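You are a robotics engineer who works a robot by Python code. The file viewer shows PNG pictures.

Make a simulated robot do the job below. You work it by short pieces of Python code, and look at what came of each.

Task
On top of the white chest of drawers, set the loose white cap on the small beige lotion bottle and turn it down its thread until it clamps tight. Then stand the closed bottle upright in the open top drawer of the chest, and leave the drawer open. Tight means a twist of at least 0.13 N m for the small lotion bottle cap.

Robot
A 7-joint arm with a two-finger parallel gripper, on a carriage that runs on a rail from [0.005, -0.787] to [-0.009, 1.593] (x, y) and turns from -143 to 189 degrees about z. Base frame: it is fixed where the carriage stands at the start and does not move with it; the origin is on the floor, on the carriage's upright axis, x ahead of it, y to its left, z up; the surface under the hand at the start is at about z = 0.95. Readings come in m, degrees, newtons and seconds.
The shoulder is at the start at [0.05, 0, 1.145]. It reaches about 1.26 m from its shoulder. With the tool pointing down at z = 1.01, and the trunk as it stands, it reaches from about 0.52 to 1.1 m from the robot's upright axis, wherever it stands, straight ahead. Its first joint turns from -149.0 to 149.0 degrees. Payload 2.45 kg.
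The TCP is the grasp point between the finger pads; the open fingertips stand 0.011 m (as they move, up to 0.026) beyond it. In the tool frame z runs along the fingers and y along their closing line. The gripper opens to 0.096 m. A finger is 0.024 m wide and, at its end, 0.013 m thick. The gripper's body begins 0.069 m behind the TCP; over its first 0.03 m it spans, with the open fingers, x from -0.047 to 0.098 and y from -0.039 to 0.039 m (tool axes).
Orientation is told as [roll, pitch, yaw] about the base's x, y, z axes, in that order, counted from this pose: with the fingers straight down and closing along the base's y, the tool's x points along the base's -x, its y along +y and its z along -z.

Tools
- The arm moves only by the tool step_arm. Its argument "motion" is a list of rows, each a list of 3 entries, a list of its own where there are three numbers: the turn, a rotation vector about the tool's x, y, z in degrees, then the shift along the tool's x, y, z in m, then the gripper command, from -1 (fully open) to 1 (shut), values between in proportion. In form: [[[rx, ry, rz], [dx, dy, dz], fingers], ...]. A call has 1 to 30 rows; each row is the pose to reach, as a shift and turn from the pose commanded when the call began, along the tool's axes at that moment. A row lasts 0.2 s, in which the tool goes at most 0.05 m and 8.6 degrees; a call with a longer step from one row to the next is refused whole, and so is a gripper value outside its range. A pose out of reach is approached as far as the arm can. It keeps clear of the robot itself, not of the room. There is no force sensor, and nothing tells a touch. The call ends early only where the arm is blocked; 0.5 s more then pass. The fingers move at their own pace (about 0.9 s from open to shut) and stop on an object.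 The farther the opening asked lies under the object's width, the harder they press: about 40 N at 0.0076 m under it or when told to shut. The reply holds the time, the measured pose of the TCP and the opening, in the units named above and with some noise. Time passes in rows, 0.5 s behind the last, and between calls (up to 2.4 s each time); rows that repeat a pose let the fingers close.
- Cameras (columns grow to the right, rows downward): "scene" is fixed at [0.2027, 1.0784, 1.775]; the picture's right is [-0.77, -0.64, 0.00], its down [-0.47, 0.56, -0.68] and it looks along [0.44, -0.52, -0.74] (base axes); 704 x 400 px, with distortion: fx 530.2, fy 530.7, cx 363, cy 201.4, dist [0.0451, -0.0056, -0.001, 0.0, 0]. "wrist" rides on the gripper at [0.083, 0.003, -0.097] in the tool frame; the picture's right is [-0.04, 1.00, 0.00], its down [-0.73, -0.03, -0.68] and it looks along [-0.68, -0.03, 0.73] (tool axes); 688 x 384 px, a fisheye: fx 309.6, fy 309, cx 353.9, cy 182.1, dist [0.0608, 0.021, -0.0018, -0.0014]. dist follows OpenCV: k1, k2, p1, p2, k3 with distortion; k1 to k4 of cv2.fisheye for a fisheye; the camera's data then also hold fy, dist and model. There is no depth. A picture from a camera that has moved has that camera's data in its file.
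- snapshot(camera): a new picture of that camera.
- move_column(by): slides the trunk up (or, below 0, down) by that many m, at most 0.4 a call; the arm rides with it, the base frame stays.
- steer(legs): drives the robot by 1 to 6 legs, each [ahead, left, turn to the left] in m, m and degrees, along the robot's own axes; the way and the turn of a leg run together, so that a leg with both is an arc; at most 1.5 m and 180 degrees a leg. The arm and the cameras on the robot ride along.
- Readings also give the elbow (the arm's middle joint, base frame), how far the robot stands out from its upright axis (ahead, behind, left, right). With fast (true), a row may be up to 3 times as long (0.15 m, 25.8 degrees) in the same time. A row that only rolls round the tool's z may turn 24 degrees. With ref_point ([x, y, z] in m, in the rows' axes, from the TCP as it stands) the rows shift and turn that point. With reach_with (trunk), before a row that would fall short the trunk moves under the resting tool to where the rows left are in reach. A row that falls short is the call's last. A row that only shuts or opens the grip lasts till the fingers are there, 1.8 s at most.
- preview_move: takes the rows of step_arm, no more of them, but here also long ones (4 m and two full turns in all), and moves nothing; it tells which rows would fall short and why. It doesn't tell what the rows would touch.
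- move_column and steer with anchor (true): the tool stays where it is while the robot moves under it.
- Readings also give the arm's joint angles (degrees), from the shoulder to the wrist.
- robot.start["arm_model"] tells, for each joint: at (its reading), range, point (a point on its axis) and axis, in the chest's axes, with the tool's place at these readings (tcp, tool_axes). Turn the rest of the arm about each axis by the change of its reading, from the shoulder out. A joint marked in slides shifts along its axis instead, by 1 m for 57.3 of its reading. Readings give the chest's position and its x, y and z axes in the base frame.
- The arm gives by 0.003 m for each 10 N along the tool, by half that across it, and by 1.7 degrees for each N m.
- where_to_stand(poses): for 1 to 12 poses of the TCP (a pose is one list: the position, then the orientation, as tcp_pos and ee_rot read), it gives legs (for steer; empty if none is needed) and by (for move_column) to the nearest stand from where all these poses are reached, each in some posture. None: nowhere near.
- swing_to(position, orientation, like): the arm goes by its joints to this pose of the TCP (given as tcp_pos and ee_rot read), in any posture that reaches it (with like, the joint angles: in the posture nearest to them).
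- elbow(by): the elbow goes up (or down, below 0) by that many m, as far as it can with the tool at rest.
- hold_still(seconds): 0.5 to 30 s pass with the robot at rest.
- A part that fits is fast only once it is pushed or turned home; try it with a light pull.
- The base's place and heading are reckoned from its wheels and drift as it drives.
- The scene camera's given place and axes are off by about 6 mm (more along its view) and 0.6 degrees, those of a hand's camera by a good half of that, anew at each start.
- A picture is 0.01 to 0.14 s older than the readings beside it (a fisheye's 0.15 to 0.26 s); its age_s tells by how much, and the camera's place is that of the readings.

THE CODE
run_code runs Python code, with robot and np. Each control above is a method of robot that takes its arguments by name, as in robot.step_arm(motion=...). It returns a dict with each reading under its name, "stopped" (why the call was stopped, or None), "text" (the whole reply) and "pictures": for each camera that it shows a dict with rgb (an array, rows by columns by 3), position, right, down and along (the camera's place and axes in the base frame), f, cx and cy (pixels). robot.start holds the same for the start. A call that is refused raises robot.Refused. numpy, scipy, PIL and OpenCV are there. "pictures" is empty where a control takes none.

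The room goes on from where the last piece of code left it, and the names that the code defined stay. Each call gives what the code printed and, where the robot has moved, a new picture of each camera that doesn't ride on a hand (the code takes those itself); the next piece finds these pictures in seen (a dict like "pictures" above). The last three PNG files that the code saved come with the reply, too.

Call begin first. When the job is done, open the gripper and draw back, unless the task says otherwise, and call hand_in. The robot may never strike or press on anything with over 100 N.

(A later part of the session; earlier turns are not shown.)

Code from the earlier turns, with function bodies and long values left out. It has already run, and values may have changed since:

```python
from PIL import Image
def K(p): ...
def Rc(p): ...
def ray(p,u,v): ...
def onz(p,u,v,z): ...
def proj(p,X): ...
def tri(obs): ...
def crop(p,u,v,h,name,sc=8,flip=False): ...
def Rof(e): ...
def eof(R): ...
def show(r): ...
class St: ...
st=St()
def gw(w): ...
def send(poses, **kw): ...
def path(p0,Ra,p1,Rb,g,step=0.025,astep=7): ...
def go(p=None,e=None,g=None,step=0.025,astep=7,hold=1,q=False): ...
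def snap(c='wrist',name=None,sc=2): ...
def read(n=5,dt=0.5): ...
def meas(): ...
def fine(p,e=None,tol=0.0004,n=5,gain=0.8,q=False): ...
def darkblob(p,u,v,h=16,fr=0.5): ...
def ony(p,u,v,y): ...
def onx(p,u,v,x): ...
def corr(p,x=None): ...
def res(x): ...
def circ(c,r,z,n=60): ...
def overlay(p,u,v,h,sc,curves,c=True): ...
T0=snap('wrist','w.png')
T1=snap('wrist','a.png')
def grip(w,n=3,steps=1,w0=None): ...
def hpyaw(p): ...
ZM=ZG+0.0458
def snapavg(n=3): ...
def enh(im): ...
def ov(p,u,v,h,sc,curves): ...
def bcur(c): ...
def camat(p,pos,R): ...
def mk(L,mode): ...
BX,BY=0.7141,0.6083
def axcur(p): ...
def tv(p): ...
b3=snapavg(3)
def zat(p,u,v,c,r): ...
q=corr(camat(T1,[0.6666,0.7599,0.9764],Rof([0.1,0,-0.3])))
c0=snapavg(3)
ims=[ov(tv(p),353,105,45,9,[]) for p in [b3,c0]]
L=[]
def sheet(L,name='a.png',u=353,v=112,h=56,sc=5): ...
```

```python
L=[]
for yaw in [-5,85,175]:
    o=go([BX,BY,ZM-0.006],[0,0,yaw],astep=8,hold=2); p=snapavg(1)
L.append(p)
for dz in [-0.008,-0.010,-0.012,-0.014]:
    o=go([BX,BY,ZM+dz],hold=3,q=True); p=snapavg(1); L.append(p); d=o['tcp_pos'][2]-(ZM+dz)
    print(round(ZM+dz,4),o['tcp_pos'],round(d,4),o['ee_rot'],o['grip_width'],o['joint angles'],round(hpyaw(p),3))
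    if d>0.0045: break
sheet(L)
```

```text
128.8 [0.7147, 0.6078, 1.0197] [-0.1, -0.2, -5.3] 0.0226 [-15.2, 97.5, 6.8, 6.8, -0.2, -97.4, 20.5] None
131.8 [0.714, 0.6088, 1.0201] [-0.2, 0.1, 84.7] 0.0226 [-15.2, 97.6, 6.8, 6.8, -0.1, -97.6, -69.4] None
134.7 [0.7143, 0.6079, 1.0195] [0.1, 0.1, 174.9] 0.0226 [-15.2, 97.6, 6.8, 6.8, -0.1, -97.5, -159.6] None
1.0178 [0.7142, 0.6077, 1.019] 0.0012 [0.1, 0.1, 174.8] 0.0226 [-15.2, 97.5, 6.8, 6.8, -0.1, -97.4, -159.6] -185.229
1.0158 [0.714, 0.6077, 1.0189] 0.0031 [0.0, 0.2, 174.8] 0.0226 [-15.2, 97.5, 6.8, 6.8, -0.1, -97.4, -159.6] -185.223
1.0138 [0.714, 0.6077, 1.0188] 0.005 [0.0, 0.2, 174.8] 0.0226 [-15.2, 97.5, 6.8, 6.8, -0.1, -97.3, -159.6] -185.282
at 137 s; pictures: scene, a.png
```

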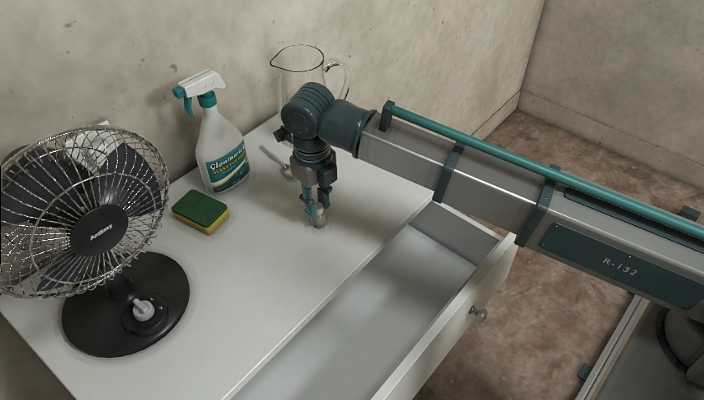

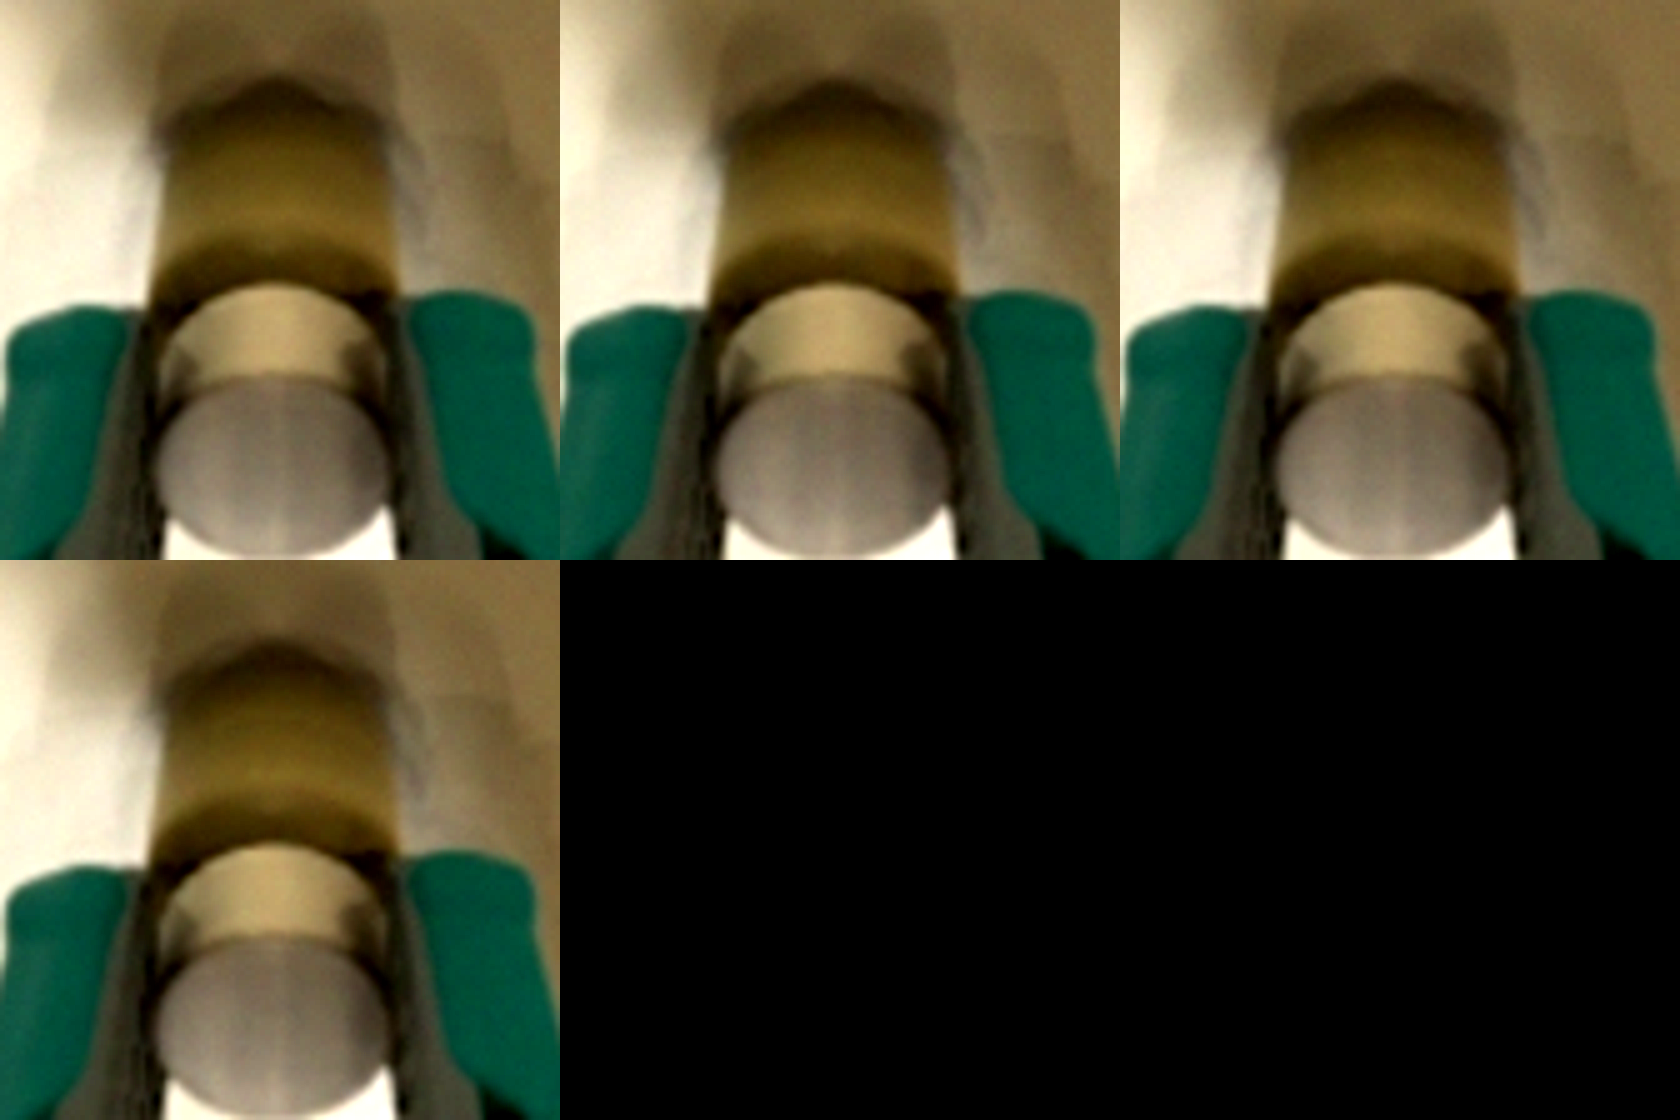

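```python
def wrap(a): return (a+180)%360-180
LOG=[]
def turn(y,z,astep=6,hold=2,pr=True):
    o=go([BX,BY,z],[0,0,y],astep=astep,hold=hold,q=True); p=snapavg(1); J=o['joint angles']
    e=(wrap(hpyaw(p)-y),wrap(o['ee_rot'][2]-y),wrap(-(J[0]+J[6])-y))
    LOG.append((y,z,o['tcp_pos'],e,p))
    if pr: print('yaw %6.1f z %.4f F %4.1f'%(y,o['tcp_pos'][2],(o['tcp_pos'][2]-z)/0.0003),'lag %.2f %.2f %.2f'%e,o['tcp_pos'][:2],o['ee_rot'][:2],o['grip_width'],J[1],o['stopped'])
    return o,p
L=[]
z=ZM-0.012
for y in range(160,-11,-15):
    o,p=turn(y,z-0.002*(175-y)/360)
    if (160-y)%30==0: L.append(p)
sheet(L)
```

```text
yaw  160.0 z 1.0187 F 16.6 lag -0.08 0.00 0.00 [0.7138, 0.6077] [-0.1, 0.3] 0.0226 97.5 None
yaw  145.0 z 1.0185 F 16.2 lag -0.19 0.10 0.00 [0.7139, 0.6075] [-0.2, 0.2] 0.0226 97.4 None
yaw  130.0 z 1.0194 F 19.5 lag -0.07 0.00 -0.10 [0.7141, 0.6079] [-0.1, 0.2] 0.0226 97.4 None
yaw  115.0 z 1.0192 F 19.1 lag 0.12 0.10 0.10 [0.7142, 0.6079] [-0.1, 0.2] 0.0226 97.4 None
yaw  100.0 z 1.0191 F 19.1 lag 0.00 0.00 0.00 [0.7141, 0.6081] [-0.2, 0.3] 0.0226 97.4 None
yaw   85.0 z 1.0189 F 18.7 lag -0.10 -0.10 0.00 [0.7142, 0.6081] [-0.1, 0.2] 0.0226 97.4 None
yaw   70.0 z 1.0186 F 17.9 lag -0.04 0.10 -0.10 [0.7146, 0.6076] [-0.3, 0.4] 0.0226 97.4 None
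yaw   55.0 z 1.0185 F 17.9 lag -0.07 -0.10 0.00 [0.7146, 0.6074] [-0.1, 0.3] 0.0226 97.4 None
yaw   40.0 z 1.0183 F 17.5 lag -0.04 0.00 0.00 [0.7145, 0.6077] [-0.4, 0.2] 0.0226 97.3 None
yaw   25.0 z 1.0182 F 17.4 lag -0.04 0.00 0.10 [0.7147, 0.6077] [-0.2, 0.0] 0.0226 97.3 None
yaw   10.0 z 1.0189 F 20.1 lag -0.02 0.10 0.10 [0.7137, 0.6074] [-0.2, -0.2] 0.0226 97.3 None
yaw   -5.0 z 1.0187 F 19.7 lag 0.00 0.00 0.00 [0.7138, 0.6073] [0.0, -0.2] 0.0226 97.3 None
at 151 s; pictures: scene, a.png
```

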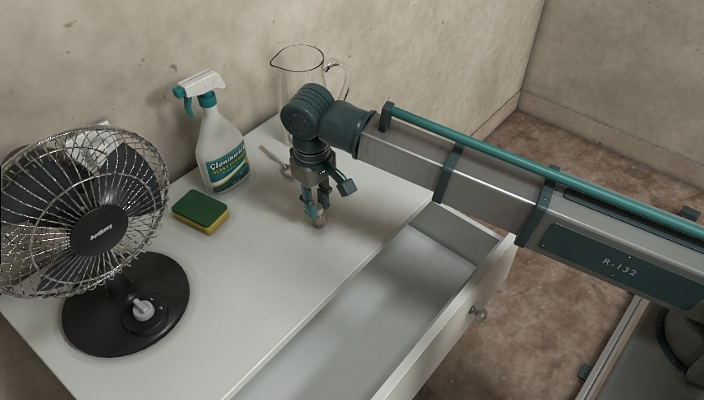

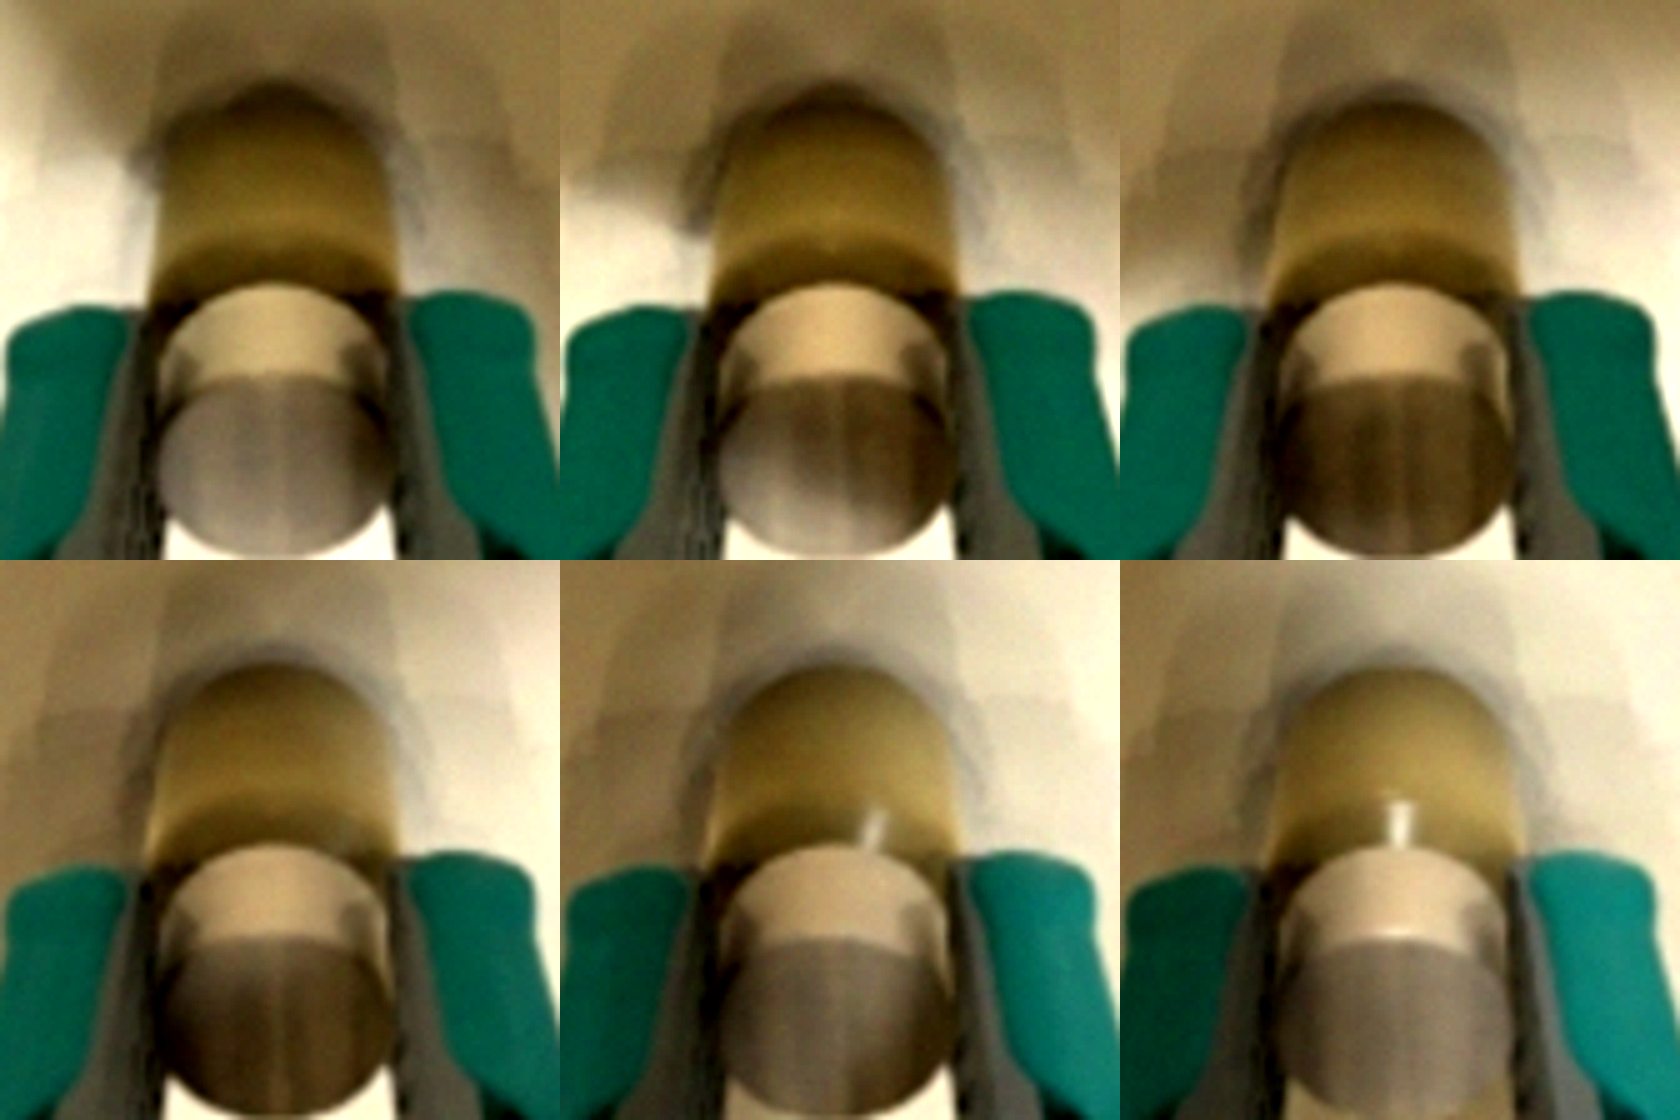

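```python
L=[]
for y in range(-20,-151,-10):
    o,p=turn(y,z-0.003*(175-y)/360)
    if (y+30)%20==0: L.append(p)
sheet(L[-6:])
```

```text
yaw  -20.0 z 1.0185 F 21.1 lag -0.02 0.00 0.00 [0.7136, 0.6075] [-0.1, -0.1] 0.0226 97.3 None
yaw  -30.0 z 1.0184 F 21.0 lag -0.14 -0.20 -0.10 [0.7138, 0.6071] [0.1, 0.1] 0.0226 97.3 None
yaw  -40.0 z 1.0184 F 21.3 lag 0.02 0.10 0.10 [0.714, 0.6073] [0.0, 0.0] 0.0226 97.3 None
yaw  -50.0 z 1.0169 F 16.6 lag 0.00 0.00 -0.10 [0.7142, 0.6081] [0.1, 0.0] 0.0226 97.3 None
yaw  -60.0 z 1.0168 F 16.5 lag -0.20 -0.30 -0.20 [0.714, 0.6081] [0.2, -0.1] 0.0226 97.3 None
yaw  -70.0 z 1.0167 F 16.5 lag 0.04 0.10 0.10 [0.7143, 0.6079] [-0.1, 0.0] 0.0226 97.2 None
yaw  -80.0 z 1.0167 F 16.7 lag -0.11 0.10 0.00 [0.714, 0.6079] [0.3, 0.0] 0.0226 97.3 None
yaw  -90.0 z 1.0173 F 19.0 lag -0.13 0.00 -0.10 [0.7132, 0.6086] [0.1, -0.1] 0.0226 97.2 None
yaw -100.0 z 1.0173 F 19.3 lag -0.10 0.10 0.00 [0.7132, 0.6088] [0.1, -0.1] 0.0226 97.2 None
yaw -110.0 z 1.0173 F 19.6 lag -0.05 0.00 0.00 [0.7132, 0.6082] [0.3, 0.0] 0.0226 97.2 None
yaw -120.0 z 1.0173 F 19.9 lag -0.11 0.00 0.00 [0.7133, 0.6086] [0.3, 0.1] 0.0226 97.2 None
yaw -130.0 z 1.0173 F 20.1 lag -0.07 0.00 0.00 [0.7132, 0.6088] [0.3, -0.3] 0.0226 97.2 None
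yaw -140.0 z 1.0173 F 20.4 lag -0.03 0.10 0.00 [0.7132, 0.6081] [0.1, 0.2] 0.0226 97.2 None
yaw -150.0 z 1.0164 F 17.7 lag -0.02 0.00 0.00 [0.7142, 0.608] [0.2, 0.1] 0.0226 97.2 None
at 164 s; pictures: scene, a.png
```

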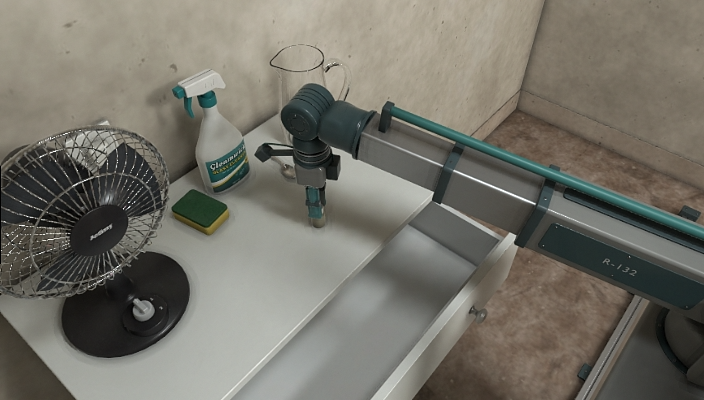

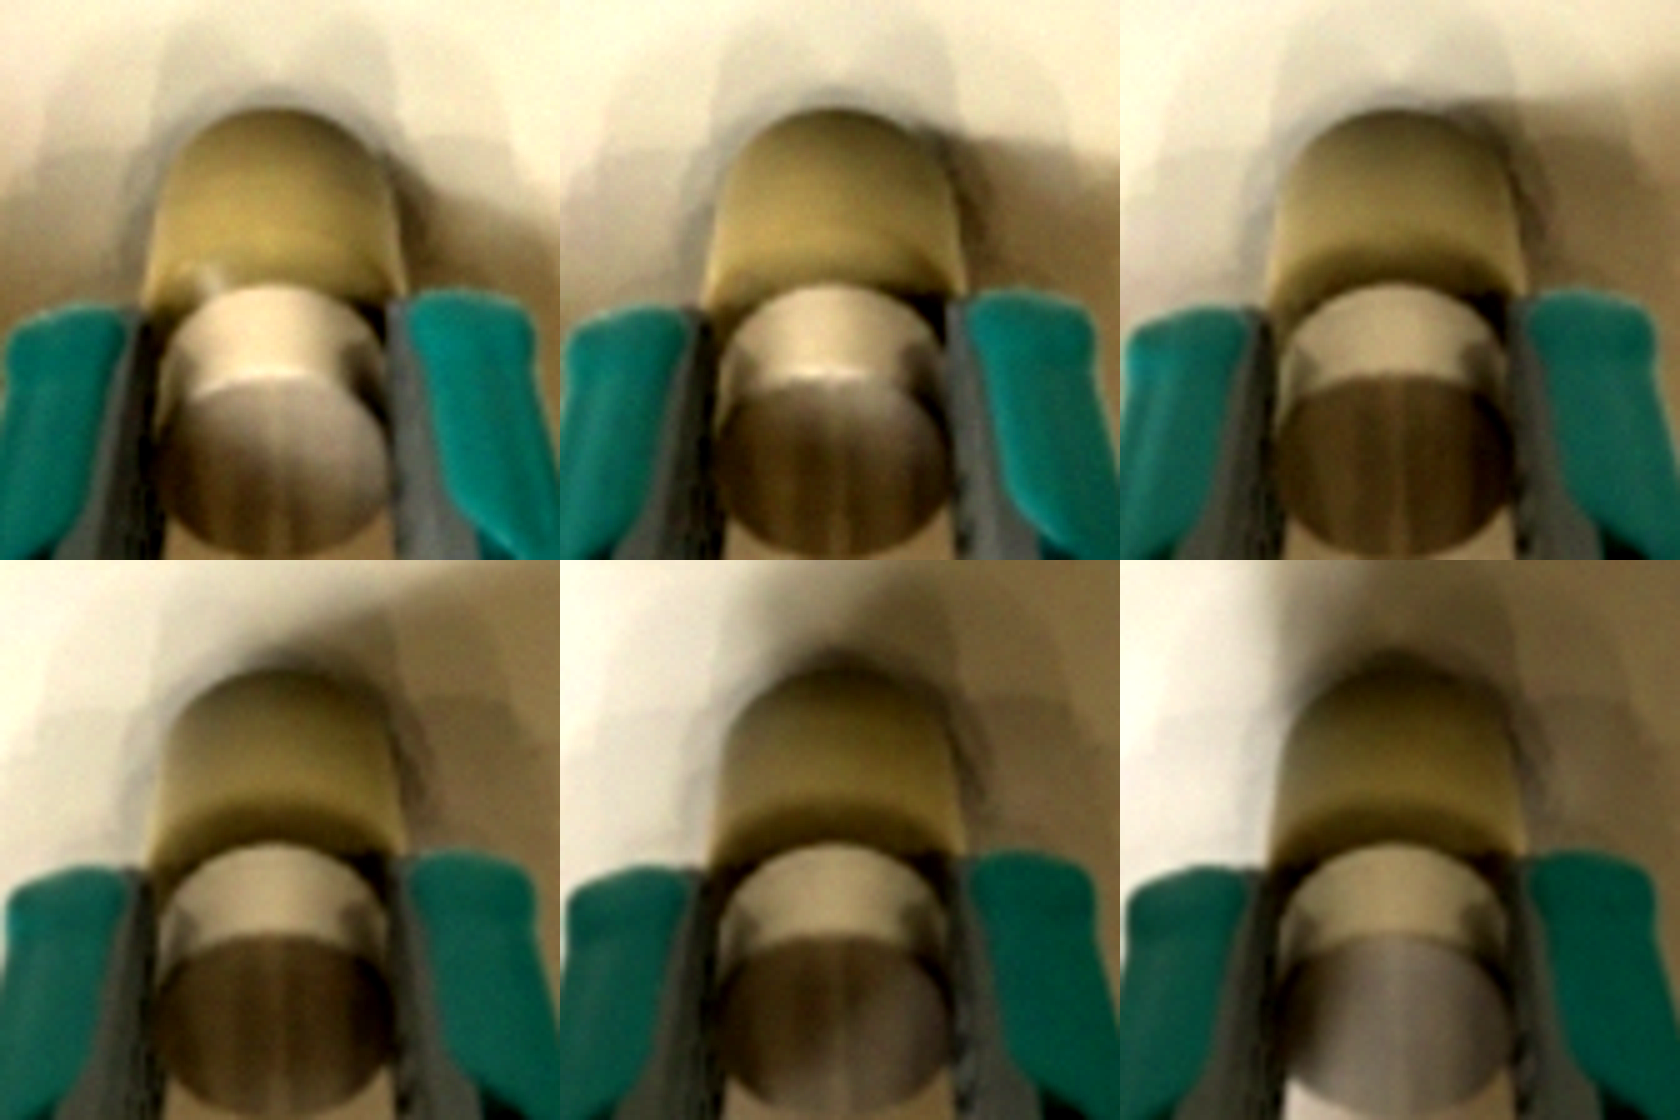

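```python
go([BX,BY,1.0165],step=0.002,hold=2)
grip(0.05,steps=5)
R1=snapavg(2)
go([BX,BY,1.06],step=0.015)
go([BX,BY,1.06],[0,0,-60],astep=8,q=True); go([BX,BY,1.06],[0,0,0],astep=8)
go([0.665,0.70,1.06],step=0.02); go([0.665,0.70,0.985],step=0.015,hold=3)
Sv=snapavg(4); uv=proj(corr(tv(Sv)),[BX,BY,0.978])[0]; print(uv)
Image.fromarray(np.hstack([ov(tv(R1),353,120,50,9,[]),ov(tv(Sv),uv[0],uv[1],50,9,[])])).save('a.png')
```

```text
165.1 [0.7143, 0.6077, 1.0166] [0.3, 0.1, -150.3] 0.0226 [-15.2, 97.3, 6.8, 6.8, -0.1, -97.2, 165.4] None
grip 168.1 [0.7146, 0.6088, 1.018] [0.3, 0.1, -150.3] 0.0495
169.2 [0.7142, 0.6078, 1.0599] [0.3, 0.1, -150.3] 0.0495 [-15.2, 100.8, 7.0, 7.0, -0.2, -100.6, 165.3] None
174.3 [0.7138, 0.6079, 1.0601] [-0.1, -0.1, -0.3] 0.0495 [-15.2, 100.8, 7.0, 7.0, -0.2, -100.7, 15.4] None
176.0 [0.6642, 0.7, 1.0593] [-0.2, -0.1, -0.4] 0.0495 [-23.9, 101.0, 6.5, 6.5, -0.3, -101.0, 24.1] None
177.9 [0.6654, 0.6994, 0.9847] [-0.1, -0.1, -0.4] 0.0495 [-23.8, 94.8, 6.2, 6.2, -0.2, -94.8, 24.1] None
[200.9954 232.5177]
at 178 s; pictures: scene, a.png
```

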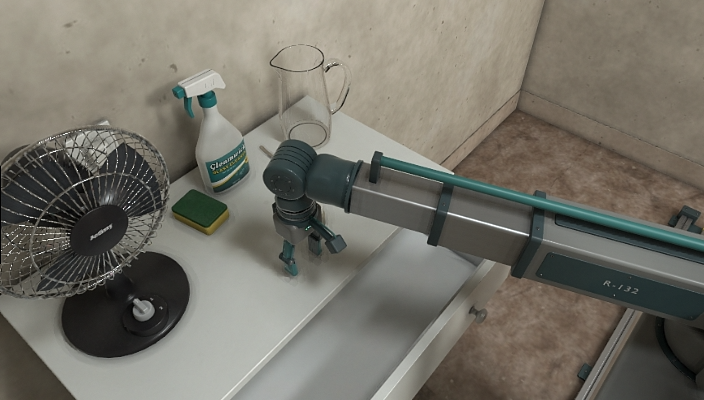

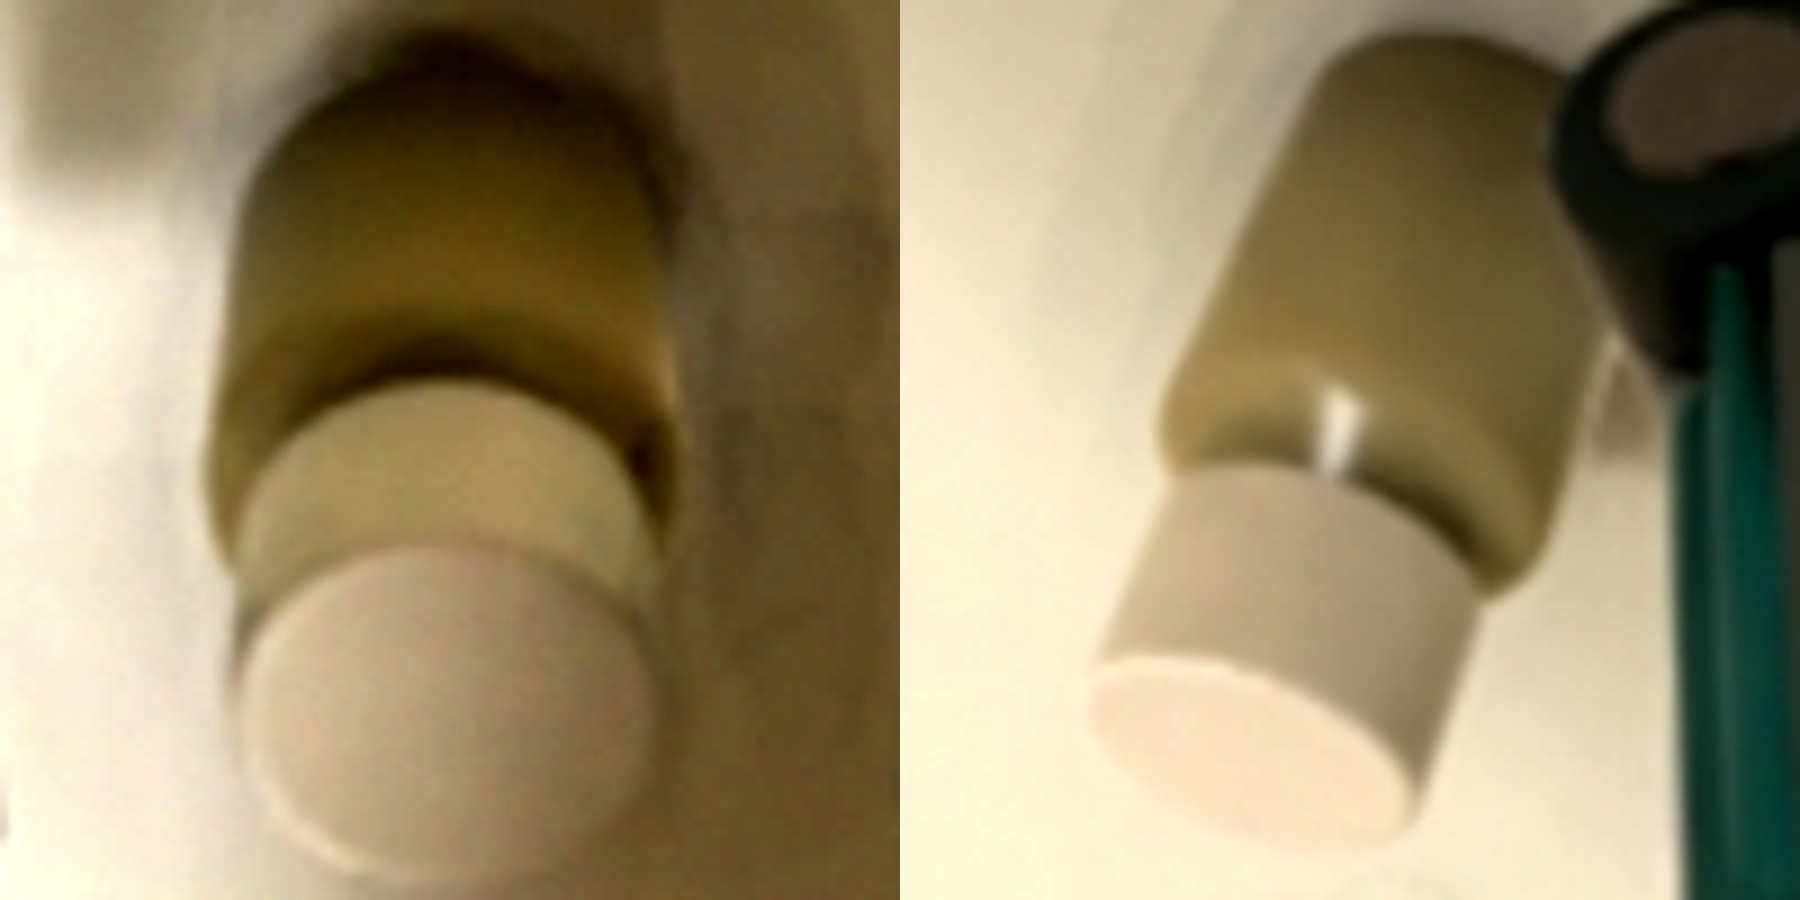

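```python
q=corr(tv(Sv)); org=(int(uv[0]-50),int(uv[1]-50))
for k,(a,b,r_) in dict(top=(352,752,0),topn=(375,668,.0108),rim=(440,475,.0113),sh=(470,385,.0135),base=(575,42,.0130)).items(): print(k,zat(q,org[0]+a/9-.5,org[1]+b/9-.5,[0.7143,0.6083],r_))
go([0.665,0.70,1.06],step=0.02,q=True); go([BX,BY,1.06],[0,0,85],astep=8,q=True); go([BX,BY,1.04],[0,0,170],astep=8)
go([BX,BY,1.0152],step=0.008,hold=3); d0=snapavg(2)
grip(0.019,steps=6); grip(None,steps=1,n=4); d1=snapavg(2)
sheet([d0,d1],v=120,h=60)
```

```text
top [0.7143 0.6083 1.0006]
topn [0.7053 0.6143 1.0003]
rim [0.7045 0.6141 0.9867]
sh [0.7025 0.6151 0.9813]
base [0.7014 0.6127 0.952 ]
184.7 [0.7137, 0.6079, 1.0404] [0.0, -0.2, 170.2] 0.0495 [-15.2, 99.2, 6.9, 6.9, 0.0, -99.3, -154.8] None
186.1 [0.7157, 0.6095, 1.0156] [0.0, -0.2, 170.1] 0.0495 [-15.2, 97.2, 6.8, 6.8, 0.0, -97.3, -154.7] None
grip 189.3 [0.7157, 0.6095, 1.0156] [0.0, -0.2, 170.1] 0.0221
grip 190.9 [0.7157, 0.6095, 1.0156] [0.0, -0.2, 170.1] 0.0221
at 191 s; pictures: scene, a.png
```

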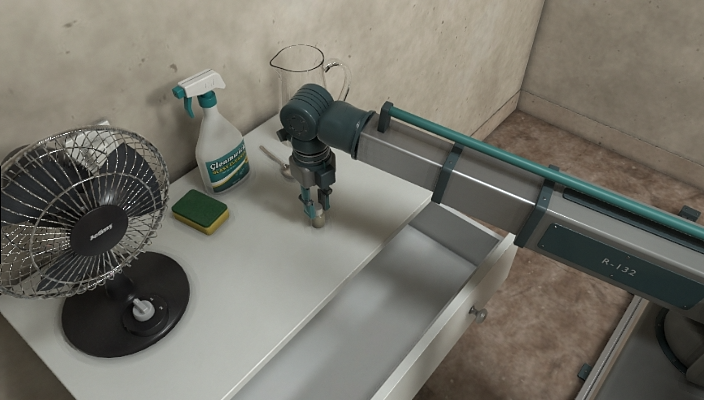

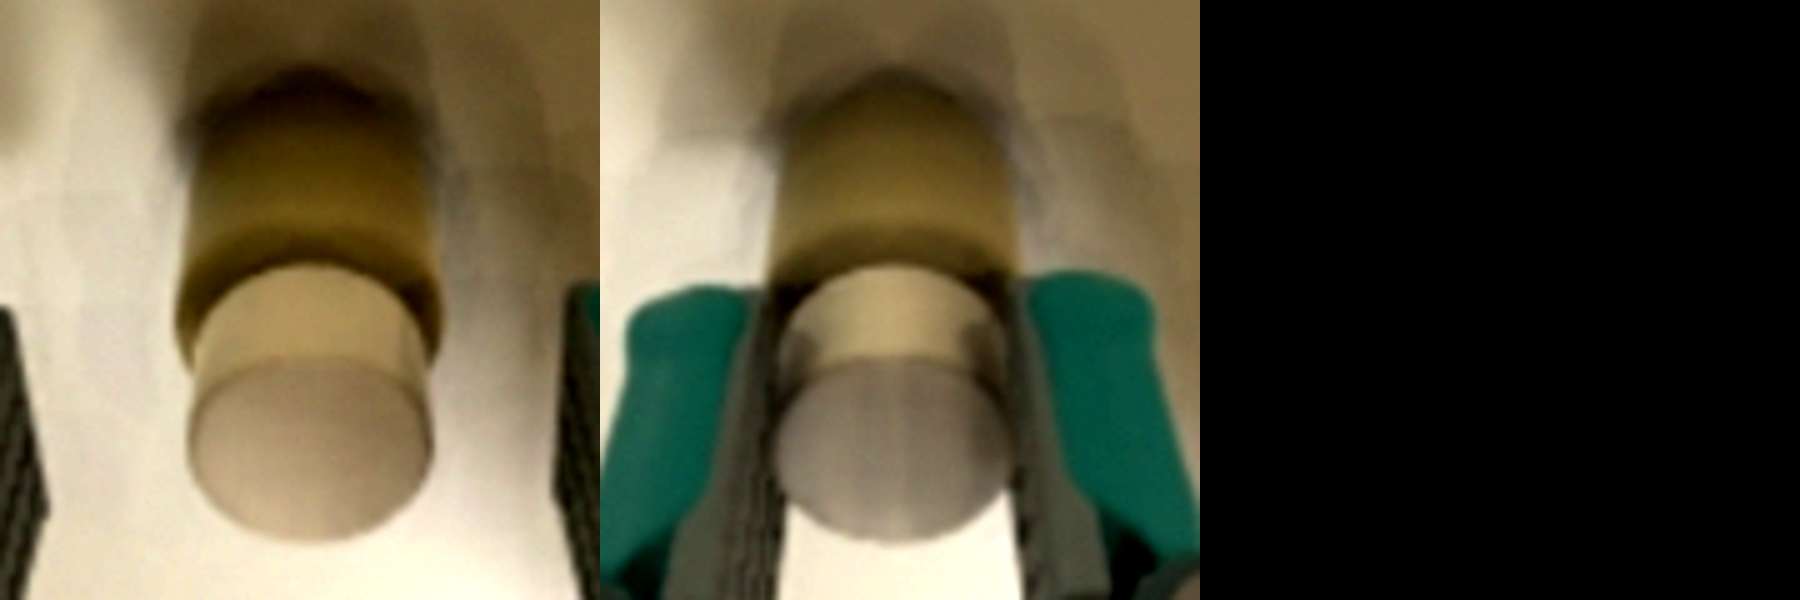

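```python
Z0=1.0155
L=[]
for dz in [0.003,0.006,0.0085,0.0105]:
    o,p=turn(170,Z0-dz)
L.append(p)
for y in [168,166,164,162,160,156,152,148,144,140,135,130]:
    o,p=turn(y,Z0-0.0105,astep=2,hold=0)
    if y in(160,130): L.append(p)
sheet(L,v=120,h=60)
```

```text
yaw  170.0 z 1.0154 F  9.7 lag -0.05 0.10 -0.10 [0.7156, 0.6094] [0.0, -0.1] 0.0221 97.2 None
yaw  170.0 z 1.0153 F 19.3 lag -0.05 0.00 -0.10 [0.7155, 0.6094] [0.0, 0.0] 0.0221 97.1 None
yaw  170.0 z 1.0152 F 27.3 lag -0.05 0.00 -0.10 [0.7153, 0.6093] [-0.1, 0.1] 0.0221 97.1 None
yaw  170.0 z 1.0153 F 34.3 lag -0.01 0.00 -0.10 [0.7147, 0.6105] [-0.1, 0.1] 0.0221 97.1 None
yaw  168.0 z 1.0154 F 34.7 lag 0.07 0.10 0.00 [0.7146, 0.6104] [-0.1, 0.3] 0.0221 97.1 None
yaw  166.0 z 1.0154 F 34.7 lag -0.03 0.10 0.00 [0.7147, 0.6102] [-0.1, 0.3] 0.0221 97.1 None
yaw  164.0 z 1.0154 F 34.7 lag 0.17 0.20 0.20 [0.7146, 0.6103] [0.0, 0.3] 0.0221 97.1 None
yaw  162.0 z 1.0154 F 34.7 lag 0.32 0.40 0.30 [0.7146, 0.6101] [-0.1, 0.3] 0.0221 97.1 None
yaw  160.0 z 1.0152 F 34.0 lag 0.15 0.20 0.10 [0.7137, 0.6094] [-0.2, 0.5] 0.0221 97.1 None
yaw  156.0 z 1.0152 F 34.0 lag -0.05 0.00 0.00 [0.7139, 0.6092] [-0.1, 0.2] 0.0221 97.1 None
yaw  152.0 z 1.0152 F 34.0 lag 0.18 0.10 0.20 [0.714, 0.6096] [0.1, 0.2] 0.0221 97.1 None
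yaw  148.0 z 1.0152 F 34.0 lag -0.06 0.00 0.00 [0.7136, 0.6093] [0.1, 0.3] 0.0221 97.1 None
yaw  144.0 z 1.0152 F 34.0 lag 0.30 0.30 0.30 [0.7138, 0.6092] [0.0, 0.2] 0.0221 97.1 None
yaw  140.0 z 1.0151 F 33.7 lag 0.20 0.20 0.20 [0.7138, 0.6094] [-0.1, 0.2] 0.0221 97.1 None
yaw  135.0 z 1.0152 F 34.0 lag 0.19 0.10 0.10 [0.7139, 0.6092] [-0.1, 0.1] 0.0221 97.1 None
yaw  130.0 z 1.0151 F 33.7 lag 0.22 0.40 0.30 [0.7137, 0.6089] [-0.3, 0.2] 0.0221 97.1 None
at 205 s; pictures: scene, a.png
```

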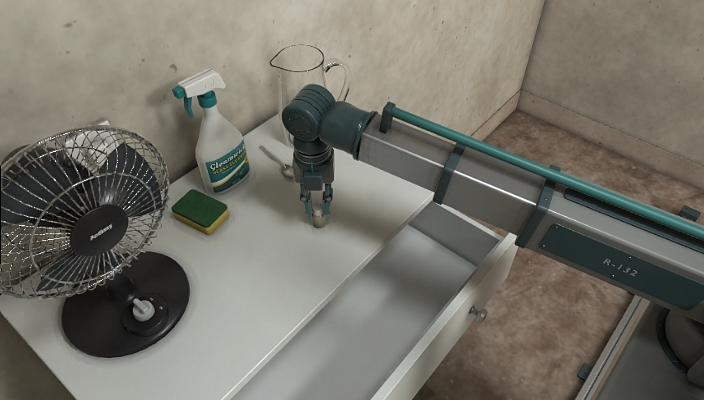

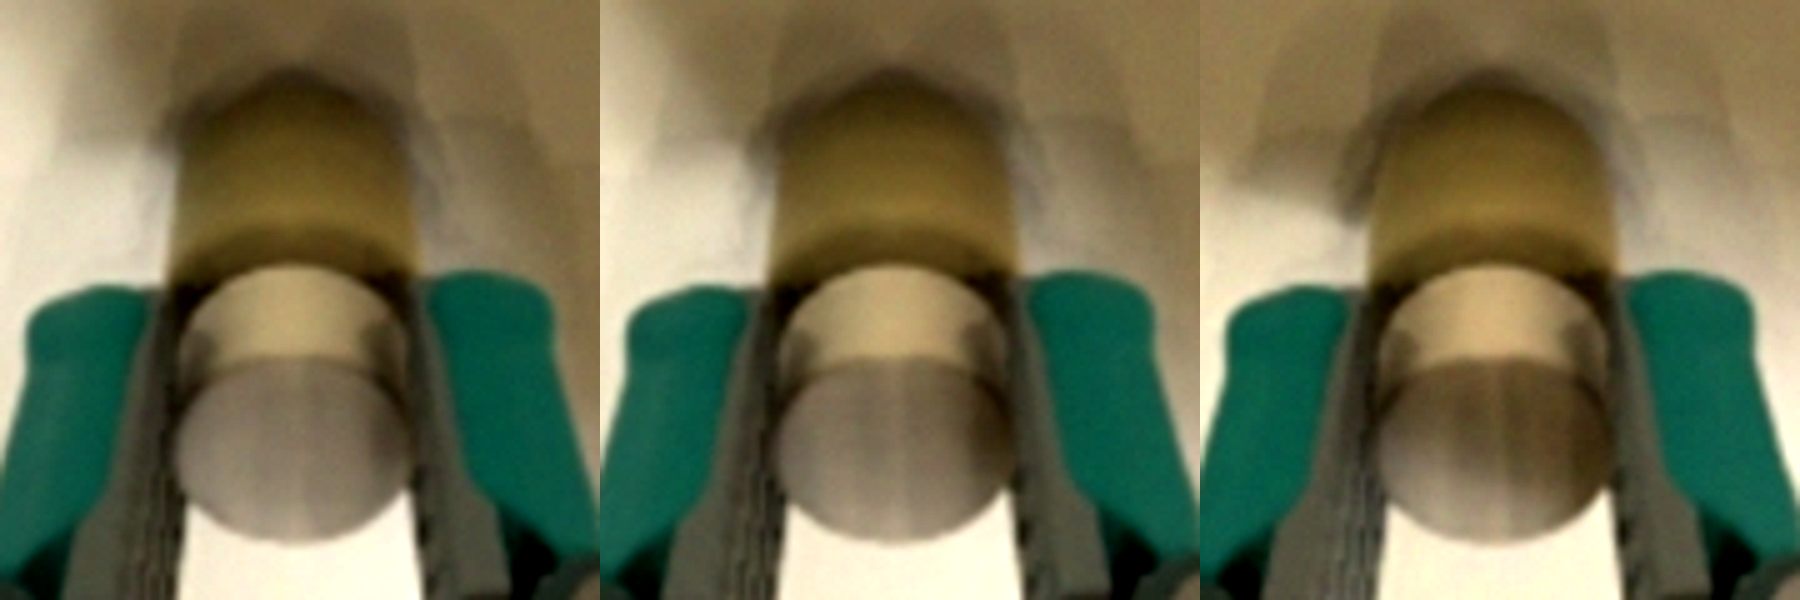

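```python
def series(y0,n,z,step=-4,pr=True):
    E=[]
    for i in range(1,n+1):
        o,p=turn(y0+step*i,z,astep=2,hold=0,pr=pr); E.append(LOG[-1][3])
        if o['stopped'] or o['tcp_pos'][2]<1.0125: print('halt'); break
    E=np.array(E); print('mean lag',E.mean(0),'sem',E.std(0)/np.sqrt(len(E))); return E,p
L=[]
for dz in [0.0125,0.0145]: o,p=turn(130,Z0-dz)
L.append(p)
E47,p=series(130,15,Z0-0.0145); L.append(p)
sheet(L,v=120,h=60)
```

```text
yaw  130.0 z 1.0151 F 40.3 lag 0.01 0.10 0.00 [0.7137, 0.609] [-0.3, 0.3] 0.0221 97.0 None
yaw  130.0 z 1.0151 F 47.0 lag -0.04 0.00 -0.10 [0.7136, 0.6091] [-0.3, 0.4] 0.0221 97.0 None
yaw  126.0 z 1.0150 F 46.7 lag 0.03 0.10 0.00 [0.7136, 0.6092] [-0.4, 0.3] 0.0221 97.0 None
yaw  122.0 z 1.0150 F 46.7 lag 0.08 0.20 0.10 [0.7135, 0.6091] [-0.3, 0.1] 0.0221 97.0 None
yaw  118.0 z 1.0150 F 46.7 lag 0.04 0.00 0.10 [0.7134, 0.6094] [-0.2, 0.3] 0.0221 97.0 None
yaw  114.0 z 1.0150 F 46.7 lag 0.05 0.20 0.10 [0.7133, 0.6096] [-0.2, 0.2] 0.0221 97.0 None
yaw  110.0 z 1.0150 F 46.7 lag 0.53 0.50 0.60 [0.7133, 0.6096] [-0.4, 0.3] 0.0221 97.0 None
yaw  106.0 z 1.0150 F 46.7 lag 0.23 0.30 0.20 [0.7134, 0.6091] [-0.5, -0.2] 0.0221 97.0 None
yaw  102.0 z 1.0150 F 46.7 lag 0.44 0.50 0.50 [0.7134, 0.6096] [-0.3, 0.3] 0.0221 97.0 None
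yaw   98.0 z 1.0150 F 46.7 lag 0.23 0.30 0.30 [0.7135, 0.6091] [-0.3, 0.0] 0.0221 97.0 None
yaw   94.0 z 1.0150 F 46.7 lag 0.18 0.20 0.20 [0.7133, 0.6094] [-0.5, 0.2] 0.0221 97.0 None
yaw   90.0 z 1.0150 F 46.7 lag 0.31 0.40 0.40 [0.7138, 0.6092] [-0.2, 0.0] 0.0221 97.0 None
yaw   86.0 z 1.0150 F 46.7 lag 0.22 0.30 0.30 [0.714, 0.6092] [-0.3, 0.1] 0.0221 97.0 None
yaw   82.0 z 1.0150 F 46.7 lag 0.17 0.20 0.10 [0.7137, 0.6091] [-0.3, -0.2] 0.0221 97.0 None
yaw   78.0 z 1.0150 F 46.7 lag 0.22 0.40 0.30 [0.7138, 0.6094] [-0.2, 0.0] 0.0221 97.0 None
yaw   74.0 z 1.0150 F 46.7 lag 0.29 0.30 0.30 [0.7135, 0.6093] [-0.6, 0.2] 0.0221 97.0 None
yaw   70.0 z 1.0150 F 46.7 lag 0.33 0.40 0.30 [0.7135, 0.6093] [-0.3, -0.1] 0.0221 97.0 None
mean lag [0.223  0.2867 0.2533] sem [0.0359 0.0351 0.041 ]
at 221 s; pictures: scene, a.png
```

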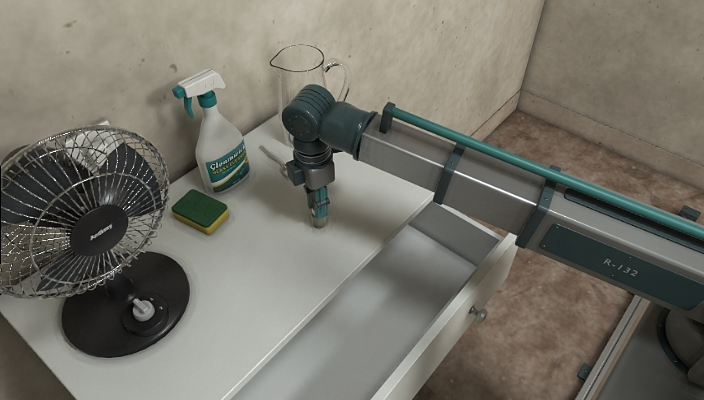

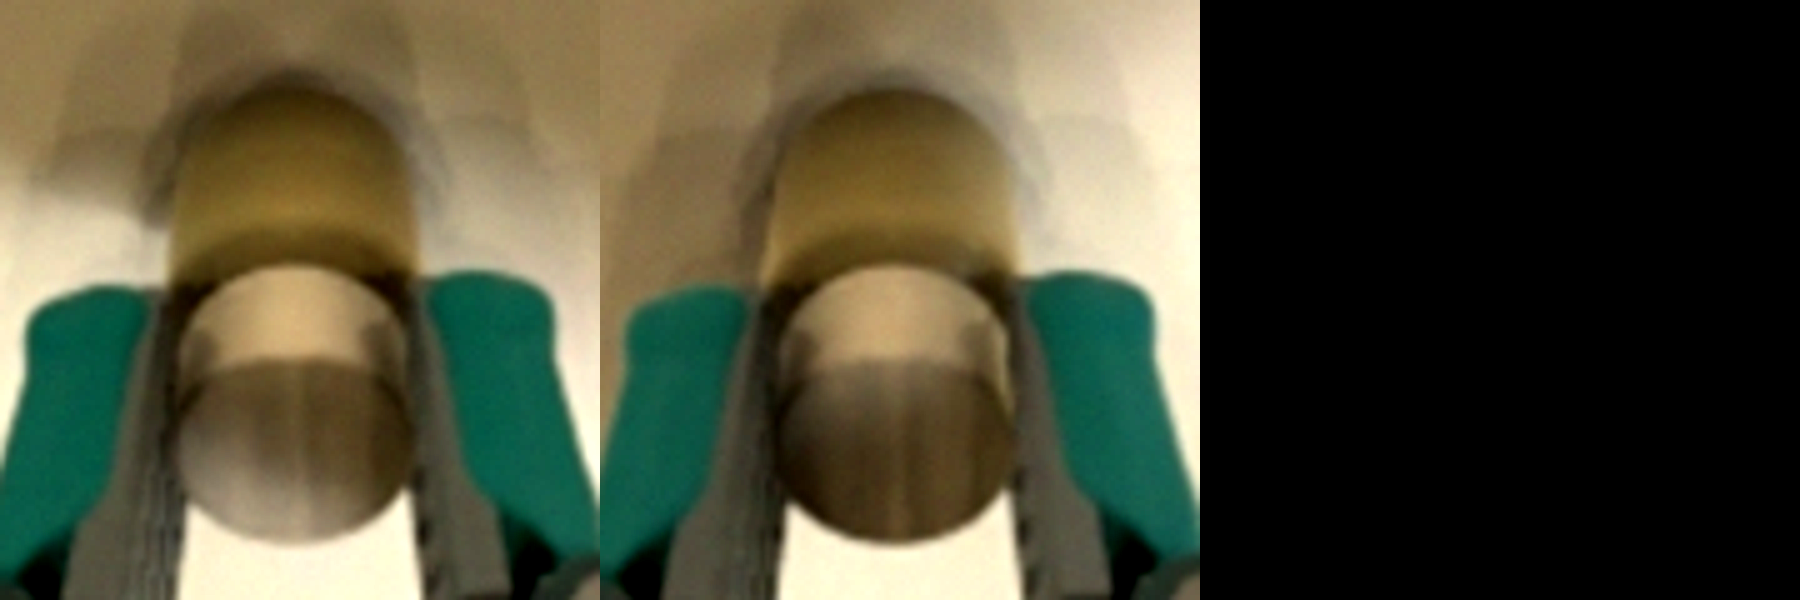

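```python
for i in range(3):
    st.last=robot.hold_still(seconds=0.5); p=snapavg(1); print('relax',wrap(hpyaw(p)-70),st.last['ee_rot'])
go([BX,BY,Z0],step=0.003,hold=2)
grip(0.055,steps=5)
go([BX,BY,Z0+0.002],[0,0,134],astep=8); turn(130,Z0+0.002,astep=2)
E0,p=series(130,20,Z0+0.002)
for i in range(3):
    st.last=robot.hold_still(seconds=0.5); p=snapavg(1); print('relax',wrap(hpyaw(p)-50),st.last['ee_rot'])
sheet([p],v=120,h=60)
```

```text
relax 0.08642784191454211 [-0.1, 0.0, 70.1]
relax -0.039155856462855354 [-0.1, 0.0, 70.0]
relax -0.05723415491200967 [0.0, -0.1, 70.0]
223.7 [0.7141, 0.6085, 1.0164] [0.2, 0.1, 70.1] 0.0221 [-15.2, 97.2, 6.8, 6.8, 0.1, -97.4, -54.8] None
grip 226.1 [0.7143, 0.6086, 1.0163] [0.2, 0.1, 70.1] 0.0552
228.5 [0.7146, 0.6079, 1.0178] [0.3, 0.1, 134.0] 0.0552 [-15.2, 97.3, 6.8, 6.8, -0.2, -97.6, -118.7] None
yaw  130.0 z 1.0179 F  1.3 lag -0.29 -0.30 -0.30 [0.7146, 0.6079] [0.3, 0.1] 0.0552 97.3 None
yaw  126.0 z 1.0188 F  4.3 lag -0.13 -0.20 -0.10 [0.7147, 0.6092] [0.4, 0.2] 0.0552 97.3 None
yaw  122.0 z 1.0188 F  4.3 lag -0.14 -0.10 -0.10 [0.7147, 0.6092] [0.4, 0.1] 0.0552 97.3 None
yaw  118.0 z 1.0170 F -1.7 lag -0.07 -0.10 0.00 [0.7153, 0.6076] [0.3, 0.1] 0.0552 97.3 None
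yaw  114.0 z 1.0170 F -1.7 lag -0.22 -0.10 -0.20 [0.715, 0.608] [0.3, 0.1] 0.0552 97.3 None
yaw  110.0 z 1.0171 F -1.3 lag -0.16 -0.20 -0.20 [0.715, 0.6079] [0.3, 0.1] 0.0552 97.3 None
yaw  106.0 z 1.0175 F  0.0 lag -0.09 -0.10 -0.10 [0.7157, 0.608] [0.4, 0.2] 0.0552 97.4 None
yaw  102.0 z 1.0175 F  0.0 lag -0.05 0.10 0.00 [0.7162, 0.6085] [0.3, 0.2] 0.0552 97.3 None
yaw   98.0 z 1.0176 F  0.3 lag -0.08 -0.10 -0.10 [0.7162, 0.6085] [0.3, 0.1] 0.0552 97.4 None
yaw   94.0 z 1.0176 F  0.3 lag -0.21 -0.20 -0.20 [0.7162, 0.6085] [0.3, 0.1] 0.0552 97.4 None
yaw   90.0 z 1.0176 F  0.3 lag -0.16 -0.10 -0.10 [0.7162, 0.6085] [0.3, 0.1] 0.0552 97.4 None
yaw   86.0 z 1.0176 F  0.3 lag -0.12 0.00 0.00 [0.7154, 0.608] [0.3, 0.1] 0.0552 97.4 None
yaw   82.0 z 1.0180 F  1.7 lag -0.39 -0.20 -0.20 [0.7157, 0.6082] [0.3, 0.1] 0.0552 97.4 None
yaw   78.0 z 1.0180 F  1.7 lag 0.08 0.10 0.10 [0.7157, 0.6082] [0.3, 0.1] 0.0552 97.4 None
yaw   74.0 z 1.0180 F  1.7 lag 0.10 0.10 0.00 [0.7157, 0.6082] [0.3, 0.1] 0.0552 97.4 None
yaw   70.0 z 1.0180 F  1.7 lag -0.25 -0.20 -0.20 [0.7157, 0.6082] [0.2, 0.0] 0.0552 97.4 None
yaw   66.0 z 1.0171 F -1.3 lag -0.27 -0.20 -0.20 [0.7161, 0.608] [0.2, 0.0] 0.0552 97.3 None
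yaw   62.0 z 1.0172 F -1.0 lag -0.23 -0.20 -0.20 [0.7159, 0.608] [0.0, 0.4] 0.0552 97.3 None
yaw   58.0 z 1.0183 F  2.7 lag -0.19 -0.20 -0.20 [0.7157, 0.6091] [-0.1, 0.3] 0.0552 97.3 None
yaw   54.0 z 1.0178 F  1.0 lag -0.13 -0.10 -0.10 [0.7141, 0.6077] [-0.2, 0.2] 0.0552 97.3 None
yaw   50.0 z 1.0178 F  1.0 lag -0.08 0.10 0.00 [0.7141, 0.6077] [-0.2, 0.3] 0.0552 97.3 None
mean lag [-0.1403 -0.095  -0.105 ] sem [0.0245 0.025  0.0206]
relax -0.1377530155778004 [-0.1, 0.3, 50.0]
relax -0.13389138647096388 [-0.1, 0.3, 50.0]
relax -0.1296585183750949 [-0.1, 0.3, 50.0]
at 249 s; pictures: scene, a.png
```

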